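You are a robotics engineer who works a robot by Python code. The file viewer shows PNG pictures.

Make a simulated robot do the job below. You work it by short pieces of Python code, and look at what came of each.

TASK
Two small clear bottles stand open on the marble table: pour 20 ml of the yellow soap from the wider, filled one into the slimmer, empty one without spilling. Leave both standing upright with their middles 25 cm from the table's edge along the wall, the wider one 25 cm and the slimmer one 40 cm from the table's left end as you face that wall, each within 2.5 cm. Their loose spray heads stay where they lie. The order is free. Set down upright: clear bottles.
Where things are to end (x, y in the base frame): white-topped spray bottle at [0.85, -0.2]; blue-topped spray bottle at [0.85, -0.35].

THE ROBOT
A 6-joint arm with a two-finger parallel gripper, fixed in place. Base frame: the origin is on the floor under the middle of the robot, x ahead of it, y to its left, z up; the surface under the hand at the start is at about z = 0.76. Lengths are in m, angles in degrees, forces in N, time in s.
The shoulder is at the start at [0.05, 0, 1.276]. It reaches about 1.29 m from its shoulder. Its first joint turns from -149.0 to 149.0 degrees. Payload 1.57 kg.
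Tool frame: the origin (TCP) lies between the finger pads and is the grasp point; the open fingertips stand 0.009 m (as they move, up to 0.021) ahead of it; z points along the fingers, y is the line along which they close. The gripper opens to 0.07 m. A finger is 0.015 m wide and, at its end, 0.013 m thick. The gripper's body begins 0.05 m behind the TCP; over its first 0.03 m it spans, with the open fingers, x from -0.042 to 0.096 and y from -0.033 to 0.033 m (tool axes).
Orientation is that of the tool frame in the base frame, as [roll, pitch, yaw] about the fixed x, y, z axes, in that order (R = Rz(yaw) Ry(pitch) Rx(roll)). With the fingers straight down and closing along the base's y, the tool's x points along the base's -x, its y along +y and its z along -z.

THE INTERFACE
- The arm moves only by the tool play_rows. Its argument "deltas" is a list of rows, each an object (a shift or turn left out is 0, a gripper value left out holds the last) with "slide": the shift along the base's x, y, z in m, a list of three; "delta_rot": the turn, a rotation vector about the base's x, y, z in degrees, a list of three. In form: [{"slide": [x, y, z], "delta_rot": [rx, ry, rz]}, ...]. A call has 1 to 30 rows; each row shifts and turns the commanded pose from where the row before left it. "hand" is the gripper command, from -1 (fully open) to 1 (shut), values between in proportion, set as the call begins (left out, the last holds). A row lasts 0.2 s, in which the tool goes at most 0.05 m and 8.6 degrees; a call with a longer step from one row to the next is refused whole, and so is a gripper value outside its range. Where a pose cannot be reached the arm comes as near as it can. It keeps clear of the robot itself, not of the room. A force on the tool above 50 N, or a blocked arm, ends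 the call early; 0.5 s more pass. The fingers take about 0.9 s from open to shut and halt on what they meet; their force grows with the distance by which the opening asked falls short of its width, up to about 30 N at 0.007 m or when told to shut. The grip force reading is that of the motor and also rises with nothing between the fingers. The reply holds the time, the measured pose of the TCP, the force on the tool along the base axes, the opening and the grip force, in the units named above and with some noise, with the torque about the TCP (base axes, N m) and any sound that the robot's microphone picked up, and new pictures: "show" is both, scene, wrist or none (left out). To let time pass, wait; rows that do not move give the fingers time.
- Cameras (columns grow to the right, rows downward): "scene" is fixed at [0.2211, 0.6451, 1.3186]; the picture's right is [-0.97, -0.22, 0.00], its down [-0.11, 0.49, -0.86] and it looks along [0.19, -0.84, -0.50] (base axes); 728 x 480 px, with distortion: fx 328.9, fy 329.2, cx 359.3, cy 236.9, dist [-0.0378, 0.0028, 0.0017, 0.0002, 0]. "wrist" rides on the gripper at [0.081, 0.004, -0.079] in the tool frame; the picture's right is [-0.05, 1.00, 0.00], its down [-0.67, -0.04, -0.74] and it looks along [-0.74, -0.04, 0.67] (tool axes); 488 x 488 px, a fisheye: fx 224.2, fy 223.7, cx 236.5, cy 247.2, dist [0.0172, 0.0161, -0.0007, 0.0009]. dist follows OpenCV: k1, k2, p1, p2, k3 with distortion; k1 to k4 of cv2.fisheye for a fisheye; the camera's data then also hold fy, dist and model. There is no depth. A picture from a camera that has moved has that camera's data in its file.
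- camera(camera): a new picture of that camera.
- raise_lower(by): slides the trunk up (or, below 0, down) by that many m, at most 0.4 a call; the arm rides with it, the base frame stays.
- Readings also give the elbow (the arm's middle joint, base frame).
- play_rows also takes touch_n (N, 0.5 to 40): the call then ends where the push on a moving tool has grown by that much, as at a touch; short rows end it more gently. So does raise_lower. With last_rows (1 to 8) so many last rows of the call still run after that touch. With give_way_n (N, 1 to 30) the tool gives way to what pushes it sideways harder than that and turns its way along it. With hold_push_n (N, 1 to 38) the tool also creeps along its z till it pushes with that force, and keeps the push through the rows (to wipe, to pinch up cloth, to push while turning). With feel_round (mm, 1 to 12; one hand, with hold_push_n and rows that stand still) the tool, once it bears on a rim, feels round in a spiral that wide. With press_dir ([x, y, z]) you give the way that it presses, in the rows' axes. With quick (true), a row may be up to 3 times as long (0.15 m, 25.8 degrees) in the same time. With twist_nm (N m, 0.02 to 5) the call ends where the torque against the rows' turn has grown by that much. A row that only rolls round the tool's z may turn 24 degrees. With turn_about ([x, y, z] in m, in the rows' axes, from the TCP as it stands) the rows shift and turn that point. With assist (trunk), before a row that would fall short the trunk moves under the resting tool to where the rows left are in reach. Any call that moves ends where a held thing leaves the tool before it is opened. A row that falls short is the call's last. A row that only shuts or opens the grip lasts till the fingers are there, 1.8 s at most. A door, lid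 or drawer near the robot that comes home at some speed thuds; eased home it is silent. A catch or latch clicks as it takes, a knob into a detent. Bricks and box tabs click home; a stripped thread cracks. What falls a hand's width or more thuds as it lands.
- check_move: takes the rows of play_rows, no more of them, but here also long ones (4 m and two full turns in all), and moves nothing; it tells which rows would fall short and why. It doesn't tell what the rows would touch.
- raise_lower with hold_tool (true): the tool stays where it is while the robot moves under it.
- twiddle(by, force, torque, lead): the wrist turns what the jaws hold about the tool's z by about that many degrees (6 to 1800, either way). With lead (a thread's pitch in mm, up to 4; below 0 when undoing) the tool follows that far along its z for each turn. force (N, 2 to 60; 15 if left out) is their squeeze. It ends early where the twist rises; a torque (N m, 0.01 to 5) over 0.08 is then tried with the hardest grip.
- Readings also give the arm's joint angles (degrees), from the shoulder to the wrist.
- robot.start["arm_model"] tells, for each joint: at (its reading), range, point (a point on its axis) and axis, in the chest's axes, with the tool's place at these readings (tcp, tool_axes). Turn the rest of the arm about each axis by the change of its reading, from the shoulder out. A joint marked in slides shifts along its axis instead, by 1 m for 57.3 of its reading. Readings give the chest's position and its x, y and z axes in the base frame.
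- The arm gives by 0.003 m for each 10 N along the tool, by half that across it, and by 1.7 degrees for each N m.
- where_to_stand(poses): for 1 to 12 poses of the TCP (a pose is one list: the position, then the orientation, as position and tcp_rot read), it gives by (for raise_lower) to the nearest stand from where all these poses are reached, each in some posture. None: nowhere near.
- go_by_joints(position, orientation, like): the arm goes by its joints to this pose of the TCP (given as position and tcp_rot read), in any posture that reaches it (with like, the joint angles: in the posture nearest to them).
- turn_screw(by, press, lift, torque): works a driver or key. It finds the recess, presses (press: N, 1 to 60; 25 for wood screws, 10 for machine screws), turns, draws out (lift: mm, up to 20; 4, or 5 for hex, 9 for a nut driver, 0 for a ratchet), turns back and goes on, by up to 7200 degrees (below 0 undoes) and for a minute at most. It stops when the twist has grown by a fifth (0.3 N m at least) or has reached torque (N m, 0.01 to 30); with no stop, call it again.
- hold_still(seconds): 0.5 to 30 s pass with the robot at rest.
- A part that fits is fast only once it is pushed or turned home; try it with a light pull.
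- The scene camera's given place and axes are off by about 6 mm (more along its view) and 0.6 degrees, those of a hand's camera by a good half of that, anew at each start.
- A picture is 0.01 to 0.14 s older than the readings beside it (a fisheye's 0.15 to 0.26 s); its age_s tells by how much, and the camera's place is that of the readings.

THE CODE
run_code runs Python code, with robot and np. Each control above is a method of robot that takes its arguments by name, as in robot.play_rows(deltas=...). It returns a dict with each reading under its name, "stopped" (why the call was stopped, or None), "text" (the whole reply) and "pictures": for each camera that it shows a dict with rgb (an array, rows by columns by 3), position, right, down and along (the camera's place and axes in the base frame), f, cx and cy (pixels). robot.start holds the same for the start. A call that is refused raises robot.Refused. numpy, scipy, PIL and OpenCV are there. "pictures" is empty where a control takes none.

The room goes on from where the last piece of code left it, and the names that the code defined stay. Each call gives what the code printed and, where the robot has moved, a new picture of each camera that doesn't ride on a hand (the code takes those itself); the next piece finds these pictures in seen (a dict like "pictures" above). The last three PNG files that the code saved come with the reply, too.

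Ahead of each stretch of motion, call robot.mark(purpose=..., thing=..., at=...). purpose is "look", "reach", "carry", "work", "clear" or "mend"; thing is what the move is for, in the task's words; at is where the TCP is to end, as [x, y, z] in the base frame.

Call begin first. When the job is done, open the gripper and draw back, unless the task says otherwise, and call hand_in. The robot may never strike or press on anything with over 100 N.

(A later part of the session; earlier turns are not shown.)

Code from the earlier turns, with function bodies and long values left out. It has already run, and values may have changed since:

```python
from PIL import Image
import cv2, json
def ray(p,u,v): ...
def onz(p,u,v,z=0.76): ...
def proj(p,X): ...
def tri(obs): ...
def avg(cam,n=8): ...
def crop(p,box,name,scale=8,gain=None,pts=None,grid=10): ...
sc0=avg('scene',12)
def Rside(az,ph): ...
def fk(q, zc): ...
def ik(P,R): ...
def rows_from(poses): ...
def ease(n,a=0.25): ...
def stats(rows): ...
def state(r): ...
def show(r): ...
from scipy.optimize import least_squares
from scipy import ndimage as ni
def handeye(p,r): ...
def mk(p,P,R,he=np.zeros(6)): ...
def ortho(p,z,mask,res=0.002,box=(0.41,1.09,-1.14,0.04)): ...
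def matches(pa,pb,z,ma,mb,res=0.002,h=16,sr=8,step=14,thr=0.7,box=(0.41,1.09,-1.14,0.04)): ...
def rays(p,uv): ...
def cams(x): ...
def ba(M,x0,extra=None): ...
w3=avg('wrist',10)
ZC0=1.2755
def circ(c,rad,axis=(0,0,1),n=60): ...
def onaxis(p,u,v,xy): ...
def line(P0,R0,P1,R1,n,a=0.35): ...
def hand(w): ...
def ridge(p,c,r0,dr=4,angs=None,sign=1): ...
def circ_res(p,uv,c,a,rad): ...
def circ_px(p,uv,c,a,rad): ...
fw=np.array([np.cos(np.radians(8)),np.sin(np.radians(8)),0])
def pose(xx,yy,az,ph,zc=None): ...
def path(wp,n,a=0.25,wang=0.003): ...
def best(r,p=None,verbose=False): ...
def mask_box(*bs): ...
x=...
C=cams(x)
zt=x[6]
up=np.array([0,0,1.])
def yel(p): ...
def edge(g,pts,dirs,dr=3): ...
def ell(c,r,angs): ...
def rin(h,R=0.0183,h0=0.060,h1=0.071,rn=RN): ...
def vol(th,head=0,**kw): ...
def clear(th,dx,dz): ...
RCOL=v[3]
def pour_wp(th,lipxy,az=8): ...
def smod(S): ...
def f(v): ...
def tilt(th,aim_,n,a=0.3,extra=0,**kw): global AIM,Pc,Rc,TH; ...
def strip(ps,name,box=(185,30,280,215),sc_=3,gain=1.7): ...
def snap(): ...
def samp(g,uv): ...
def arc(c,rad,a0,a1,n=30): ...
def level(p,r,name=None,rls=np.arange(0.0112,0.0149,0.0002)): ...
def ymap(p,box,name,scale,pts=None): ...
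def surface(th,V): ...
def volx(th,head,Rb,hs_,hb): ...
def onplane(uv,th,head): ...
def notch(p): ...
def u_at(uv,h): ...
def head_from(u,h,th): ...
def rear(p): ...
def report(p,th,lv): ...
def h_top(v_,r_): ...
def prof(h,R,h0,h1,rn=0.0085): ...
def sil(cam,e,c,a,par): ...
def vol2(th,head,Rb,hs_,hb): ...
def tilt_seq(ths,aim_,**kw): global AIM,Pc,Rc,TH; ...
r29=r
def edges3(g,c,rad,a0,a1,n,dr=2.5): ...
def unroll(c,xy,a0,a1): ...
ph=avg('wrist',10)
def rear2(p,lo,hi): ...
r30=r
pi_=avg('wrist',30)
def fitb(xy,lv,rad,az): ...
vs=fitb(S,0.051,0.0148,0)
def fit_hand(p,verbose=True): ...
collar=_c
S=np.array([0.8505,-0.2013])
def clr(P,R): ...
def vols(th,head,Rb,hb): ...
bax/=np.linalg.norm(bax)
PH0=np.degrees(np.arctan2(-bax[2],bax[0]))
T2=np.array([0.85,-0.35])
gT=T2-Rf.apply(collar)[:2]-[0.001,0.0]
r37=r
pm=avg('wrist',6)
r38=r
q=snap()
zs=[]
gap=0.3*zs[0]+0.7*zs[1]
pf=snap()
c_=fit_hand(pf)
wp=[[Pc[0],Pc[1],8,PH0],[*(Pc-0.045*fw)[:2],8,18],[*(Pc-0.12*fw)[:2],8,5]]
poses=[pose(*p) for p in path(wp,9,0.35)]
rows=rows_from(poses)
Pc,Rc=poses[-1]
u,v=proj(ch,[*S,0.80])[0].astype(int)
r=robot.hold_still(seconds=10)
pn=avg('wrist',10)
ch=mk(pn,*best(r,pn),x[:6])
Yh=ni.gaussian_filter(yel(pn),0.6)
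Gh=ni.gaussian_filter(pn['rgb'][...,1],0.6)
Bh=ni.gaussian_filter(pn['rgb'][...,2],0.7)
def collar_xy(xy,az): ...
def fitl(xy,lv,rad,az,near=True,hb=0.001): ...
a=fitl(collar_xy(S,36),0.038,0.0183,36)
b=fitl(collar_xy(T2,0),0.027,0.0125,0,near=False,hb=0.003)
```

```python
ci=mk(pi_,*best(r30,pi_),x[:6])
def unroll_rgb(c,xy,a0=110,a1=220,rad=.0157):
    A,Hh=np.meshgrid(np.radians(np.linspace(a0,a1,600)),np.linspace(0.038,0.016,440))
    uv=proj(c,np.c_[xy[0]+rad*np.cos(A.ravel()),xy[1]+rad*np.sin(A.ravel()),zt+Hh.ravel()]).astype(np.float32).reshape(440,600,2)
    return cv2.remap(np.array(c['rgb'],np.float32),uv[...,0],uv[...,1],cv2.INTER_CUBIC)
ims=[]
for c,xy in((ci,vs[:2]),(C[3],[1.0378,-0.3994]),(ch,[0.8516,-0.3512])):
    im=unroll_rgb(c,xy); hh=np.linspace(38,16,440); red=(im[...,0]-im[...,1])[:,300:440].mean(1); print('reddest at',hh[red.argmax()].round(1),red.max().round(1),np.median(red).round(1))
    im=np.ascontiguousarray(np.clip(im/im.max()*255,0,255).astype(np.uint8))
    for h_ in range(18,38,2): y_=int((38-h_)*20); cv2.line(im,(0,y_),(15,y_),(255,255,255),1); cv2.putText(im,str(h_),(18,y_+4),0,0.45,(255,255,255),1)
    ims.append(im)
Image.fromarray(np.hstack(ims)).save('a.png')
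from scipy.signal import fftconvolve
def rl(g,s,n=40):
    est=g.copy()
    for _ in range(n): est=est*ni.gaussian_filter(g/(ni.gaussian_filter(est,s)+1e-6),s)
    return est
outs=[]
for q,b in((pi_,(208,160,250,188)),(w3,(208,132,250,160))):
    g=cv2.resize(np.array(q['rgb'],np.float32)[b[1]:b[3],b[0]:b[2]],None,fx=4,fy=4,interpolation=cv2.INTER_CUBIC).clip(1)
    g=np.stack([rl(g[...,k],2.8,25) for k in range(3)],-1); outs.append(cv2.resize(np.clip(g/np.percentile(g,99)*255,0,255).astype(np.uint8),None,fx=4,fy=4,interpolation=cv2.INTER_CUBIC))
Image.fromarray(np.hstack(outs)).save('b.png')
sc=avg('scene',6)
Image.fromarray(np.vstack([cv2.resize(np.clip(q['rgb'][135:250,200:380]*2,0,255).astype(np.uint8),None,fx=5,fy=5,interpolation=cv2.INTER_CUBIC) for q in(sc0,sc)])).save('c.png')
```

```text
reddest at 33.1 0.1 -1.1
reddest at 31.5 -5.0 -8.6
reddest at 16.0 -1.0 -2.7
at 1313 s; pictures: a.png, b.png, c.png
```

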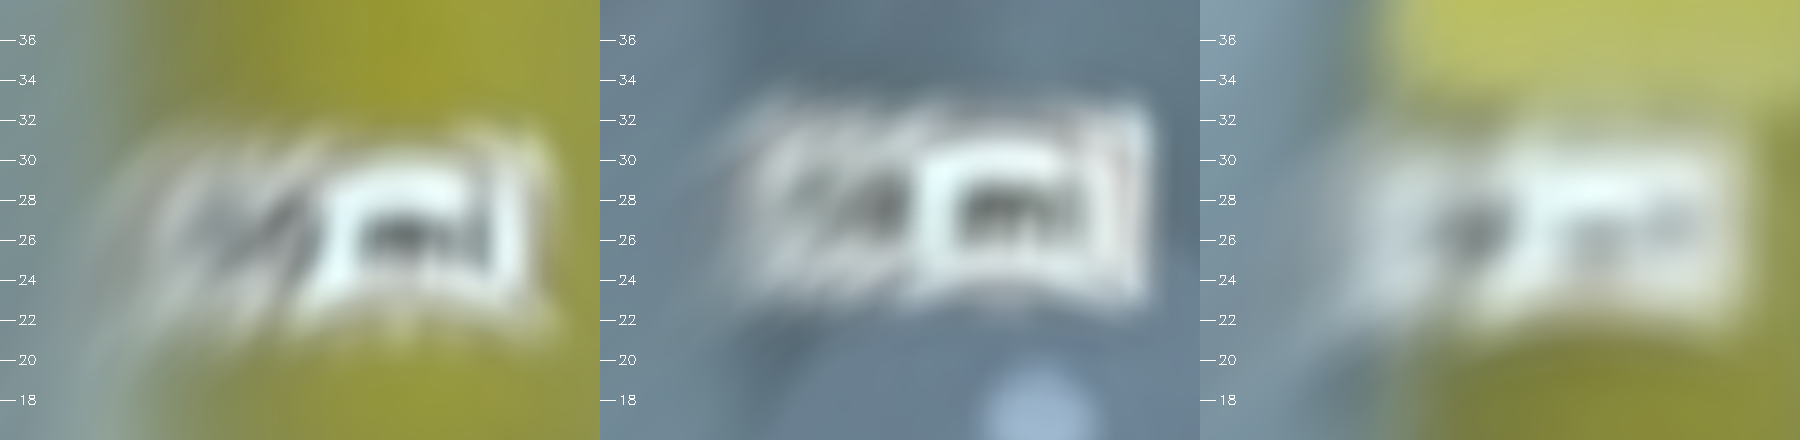

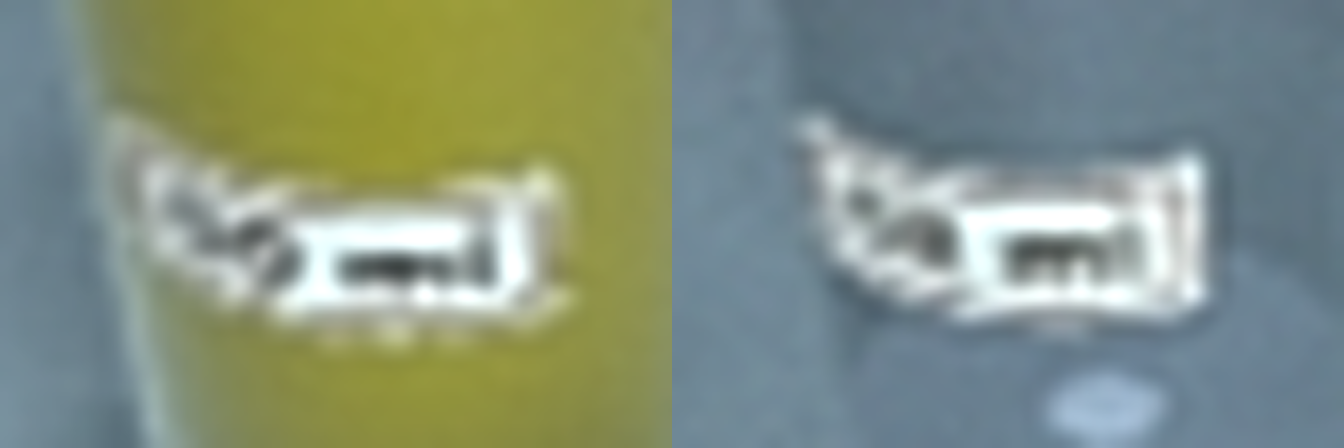

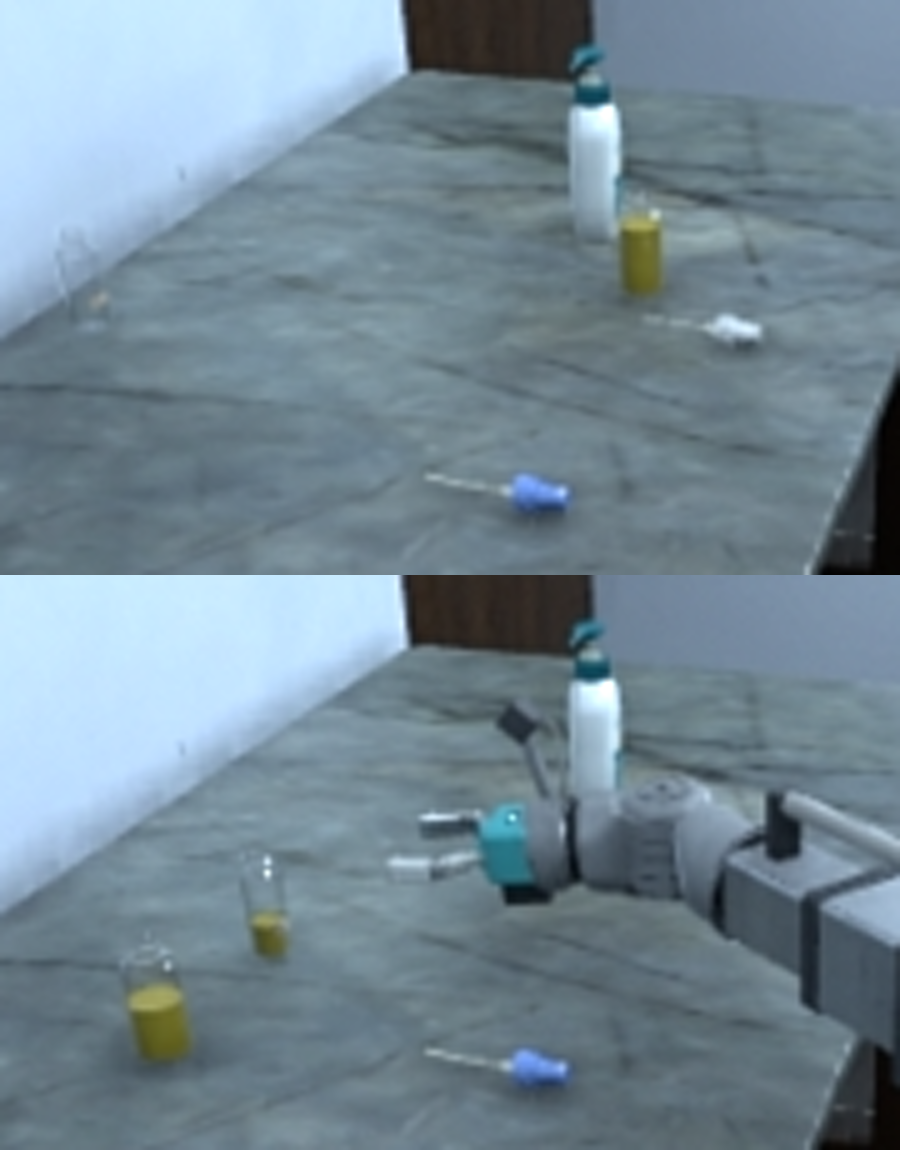

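```python
from PIL import ImageFont, ImageDraw
def glyphs(txt,bold):
    f=ImageFont.load_default(size=120); im=Image.new('L',(600,240),0); ImageDraw.Draw(im).text((40,40),txt,255,font=f,stroke_width=bold); a=np.array(im)/255.
    ys,xs=np.nonzero(a>.3); return a[ys.min():ys.max()+1,xs.min():xs.max()+1]
cph=mk(ph,*best(r29,ph),x[:6])
def surf_uv(c,xy,box,ss=4,rad=0.0155):
    us=np.arange(box[0]-.5+.5/ss,box[2]-.5,1/ss); vs_=np.arange(box[1]-.5+.5/ss,box[3]-.5,1/ss); U,V=np.meshgrid(us,vs_)
    d=rays(c,np.c_[U.ravel(),V.ravel()]); o_=c['position'][:2]-xy; a=(d[:,:2]**2).sum(1); b=d[:,:2]@o_; disc=b*b-a*(o_@o_-rad**2)
    t=(-b-np.sqrt(np.clip(disc,0,None)))/a; X=c['position']+d*t[:,None]
    return (np.degrees(np.arctan2(X[:,1]-xy[1],X[:,0]-xy[0]))%360).reshape(U.shape),((X[:,2]-zt)*1e3).reshape(U.shape)
V=[(ci,vs[:2],(210,163,248,186)),(C[3],np.array([1.0378,-0.3994]),(210,134,246,157)),(cph,np.array([0.8478,-0.3528]),(360,200,392,222))]
for c,xy,box in V:
    A,Hh=surf_uv(c,xy,box); obs=np.array(c['rgb'])[box[1]:box[3],box[0]:box[2],1]/255.; a0=A[2::4,2::4]; h0_=Hh[2::4,2::4]
    hc0=27.7 if c is C[3] else 26.6
    m=(a0>141)&(a0<(203 if c is not cph else 192))&(np.abs(h0_-hc0)<3.1); out={}
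    for txt in('20 ml','30 ml','40 ml','50 ml','60 ml','38 ml','35 ml','45 ml'):
        bestc=1e9
        for bold in(0,4):
            g=ni.gaussian_filter(np.pad(glyphs(txt,bold),20),3); gh,gw=g.shape
            def res(v):
                dA=A-v[0]; T=ni.map_coordinates(g,[gh/2-(Hh-v[1]-v[5]*dA/30)/v[3]*(gh-40),gw/2+(dA+v[6]*dA**2/900)/v[2]*(gw-40)],order=1)
                T=ni.gaussian_filter(T,abs(v[4])*4).reshape(obs.shape[0],4,obs.shape[1],4).mean((1,3))[m]; s_=(a0[m]-172)/30; e_=(h0_[m]-hc0)/3
                Bm=np.c_[np.ones_like(s_),s_,s_**2,s_**3,e_,e_**2,T,T*s_]; co=np.linalg.lstsq(Bm,obs[m],rcond=None)[0]
                return np.r_[Bm@co-obs[m],(v[3]-4.8)*0.02,v[5]*0.02,v[6]*0.005]
            for st in(170,174):
                o=least_squares(res,[st,hc0,54,4.8,0.7,0,0],x_scale=[1,.2,1,.2,.1,.2,1],diff_step=None,max_nfev=30); bestc=min(bestc,np.sqrt(np.mean(o.fun**2)))
        out[txt]=round(float(bestc*255),2)
    print(m.sum(),out)
```

```text
127 {'20 ml': 5.62, '30 ml': 5.87, '40 ml': 5.87, '50 ml': 5.48, '60 ml': 5.68, '38 ml': 5.46, '35 ml': 5.45, '45 ml': 5.63}
119 {'20 ml': 5.69, '30 ml': 5.9, '40 ml': 5.13, '50 ml': 5.94, '60 ml': 5.84, '38 ml': 5.86, '35 ml': 5.83, '45 ml': 5.8}
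53 {'20 ml': 3.1, '30 ml': 3.17, '40 ml': 3.18, '50 ml': 3.02, '60 ml': 3.2, '38 ml': 2.38, '35 ml': 2.67, '45 ml': 2.8}
at 1313 s; pictures: none, as the robot has not moved
```

```python
r=robot.hold_still(seconds=30)
pn=avg('wrist',10); ch=mk(pn,*best(r,pn),x[:6])
Yh=ni.gaussian_filter(yel(pn),0.6); Gh=ni.gaussian_filter(pn['rgb'][...,1],0.6); Bh=ni.gaussian_filter(pn['rgb'][...,2],0.7)
a=fitl(collar_xy(S,36),0.038,0.0183,36); b=fitl(collar_xy(T2,0),0.029,0.0135,0,near=False,hb=0.002)
crop(ch,(70,120,300,260),'a.png',6,gain=1.7,grid=20); ymap(pn,(20,110,400,340),'b.png',3); print(r['position'],r['gripper_width'],r['mean force'])
```

```text
[ 0.8517 -0.1995] level,r,floor [38.6 18.2  0.8] 0.29
[ 0.8518 -0.3512] level,r,floor [28.4 11.2  2.7] 0.19
[0.7286, -0.368, 0.8533] 0.0698 [-0.01, -0.06, -0.01]
at 1348 s; pictures: scene, a.png, b.png
```

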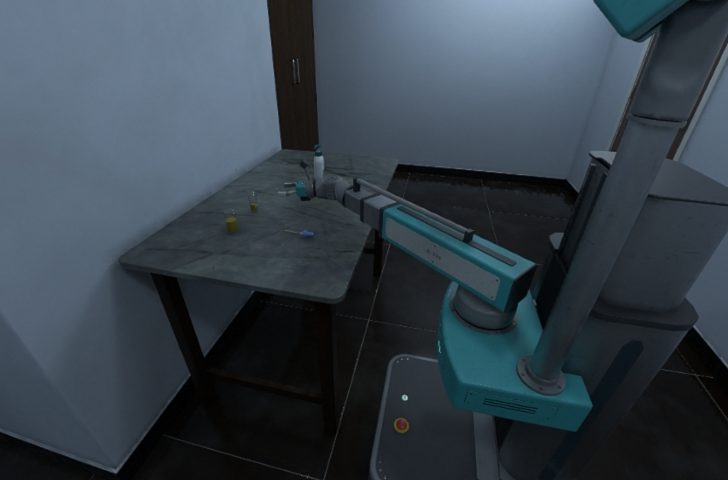

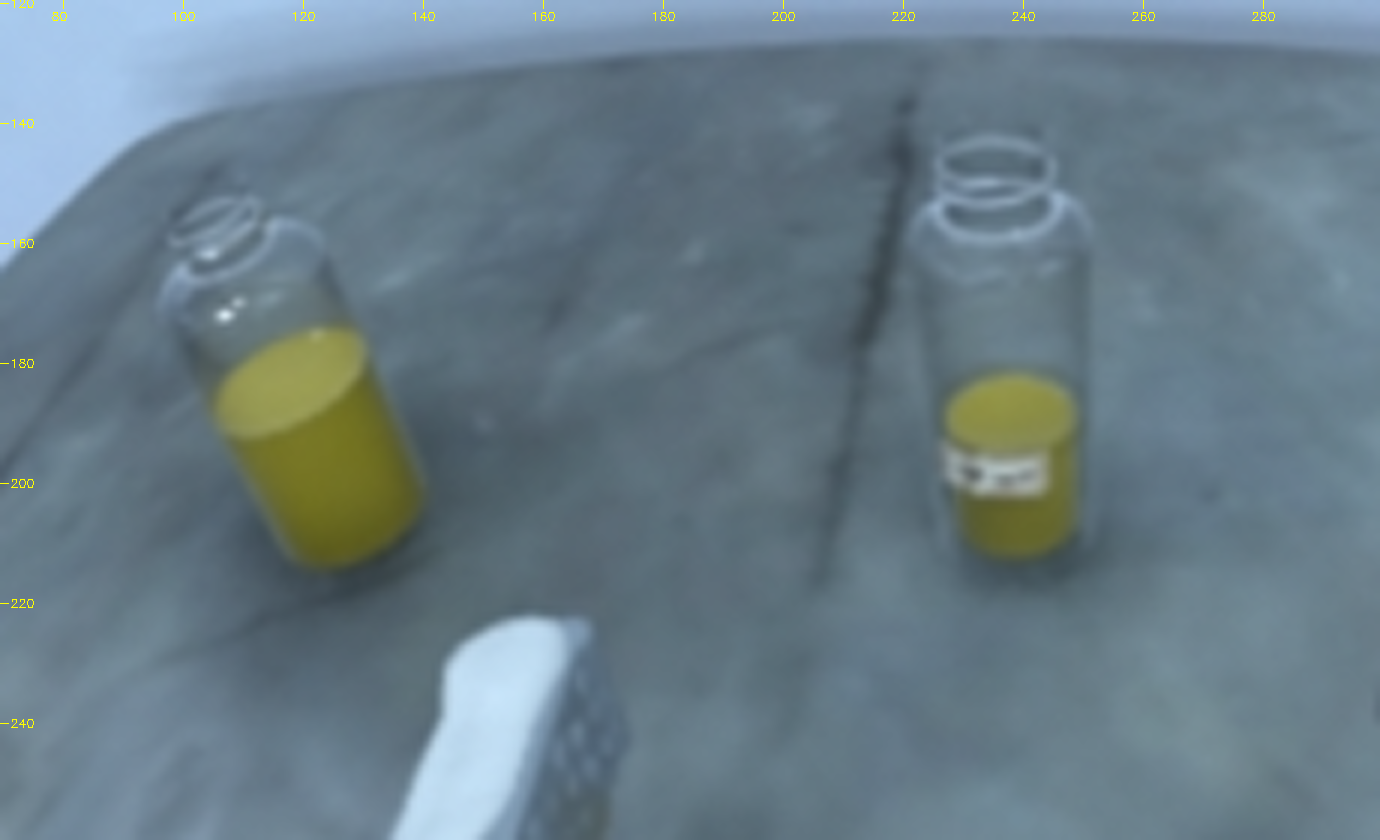

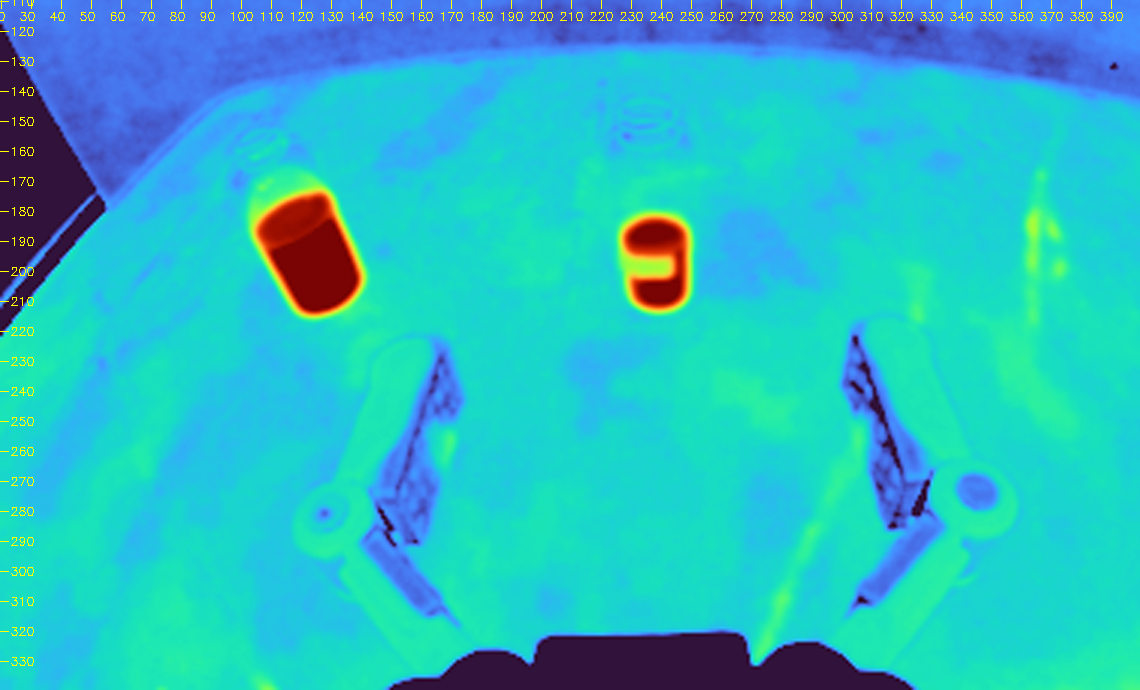

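Request:
hand_in()

```text
Handed in.
```

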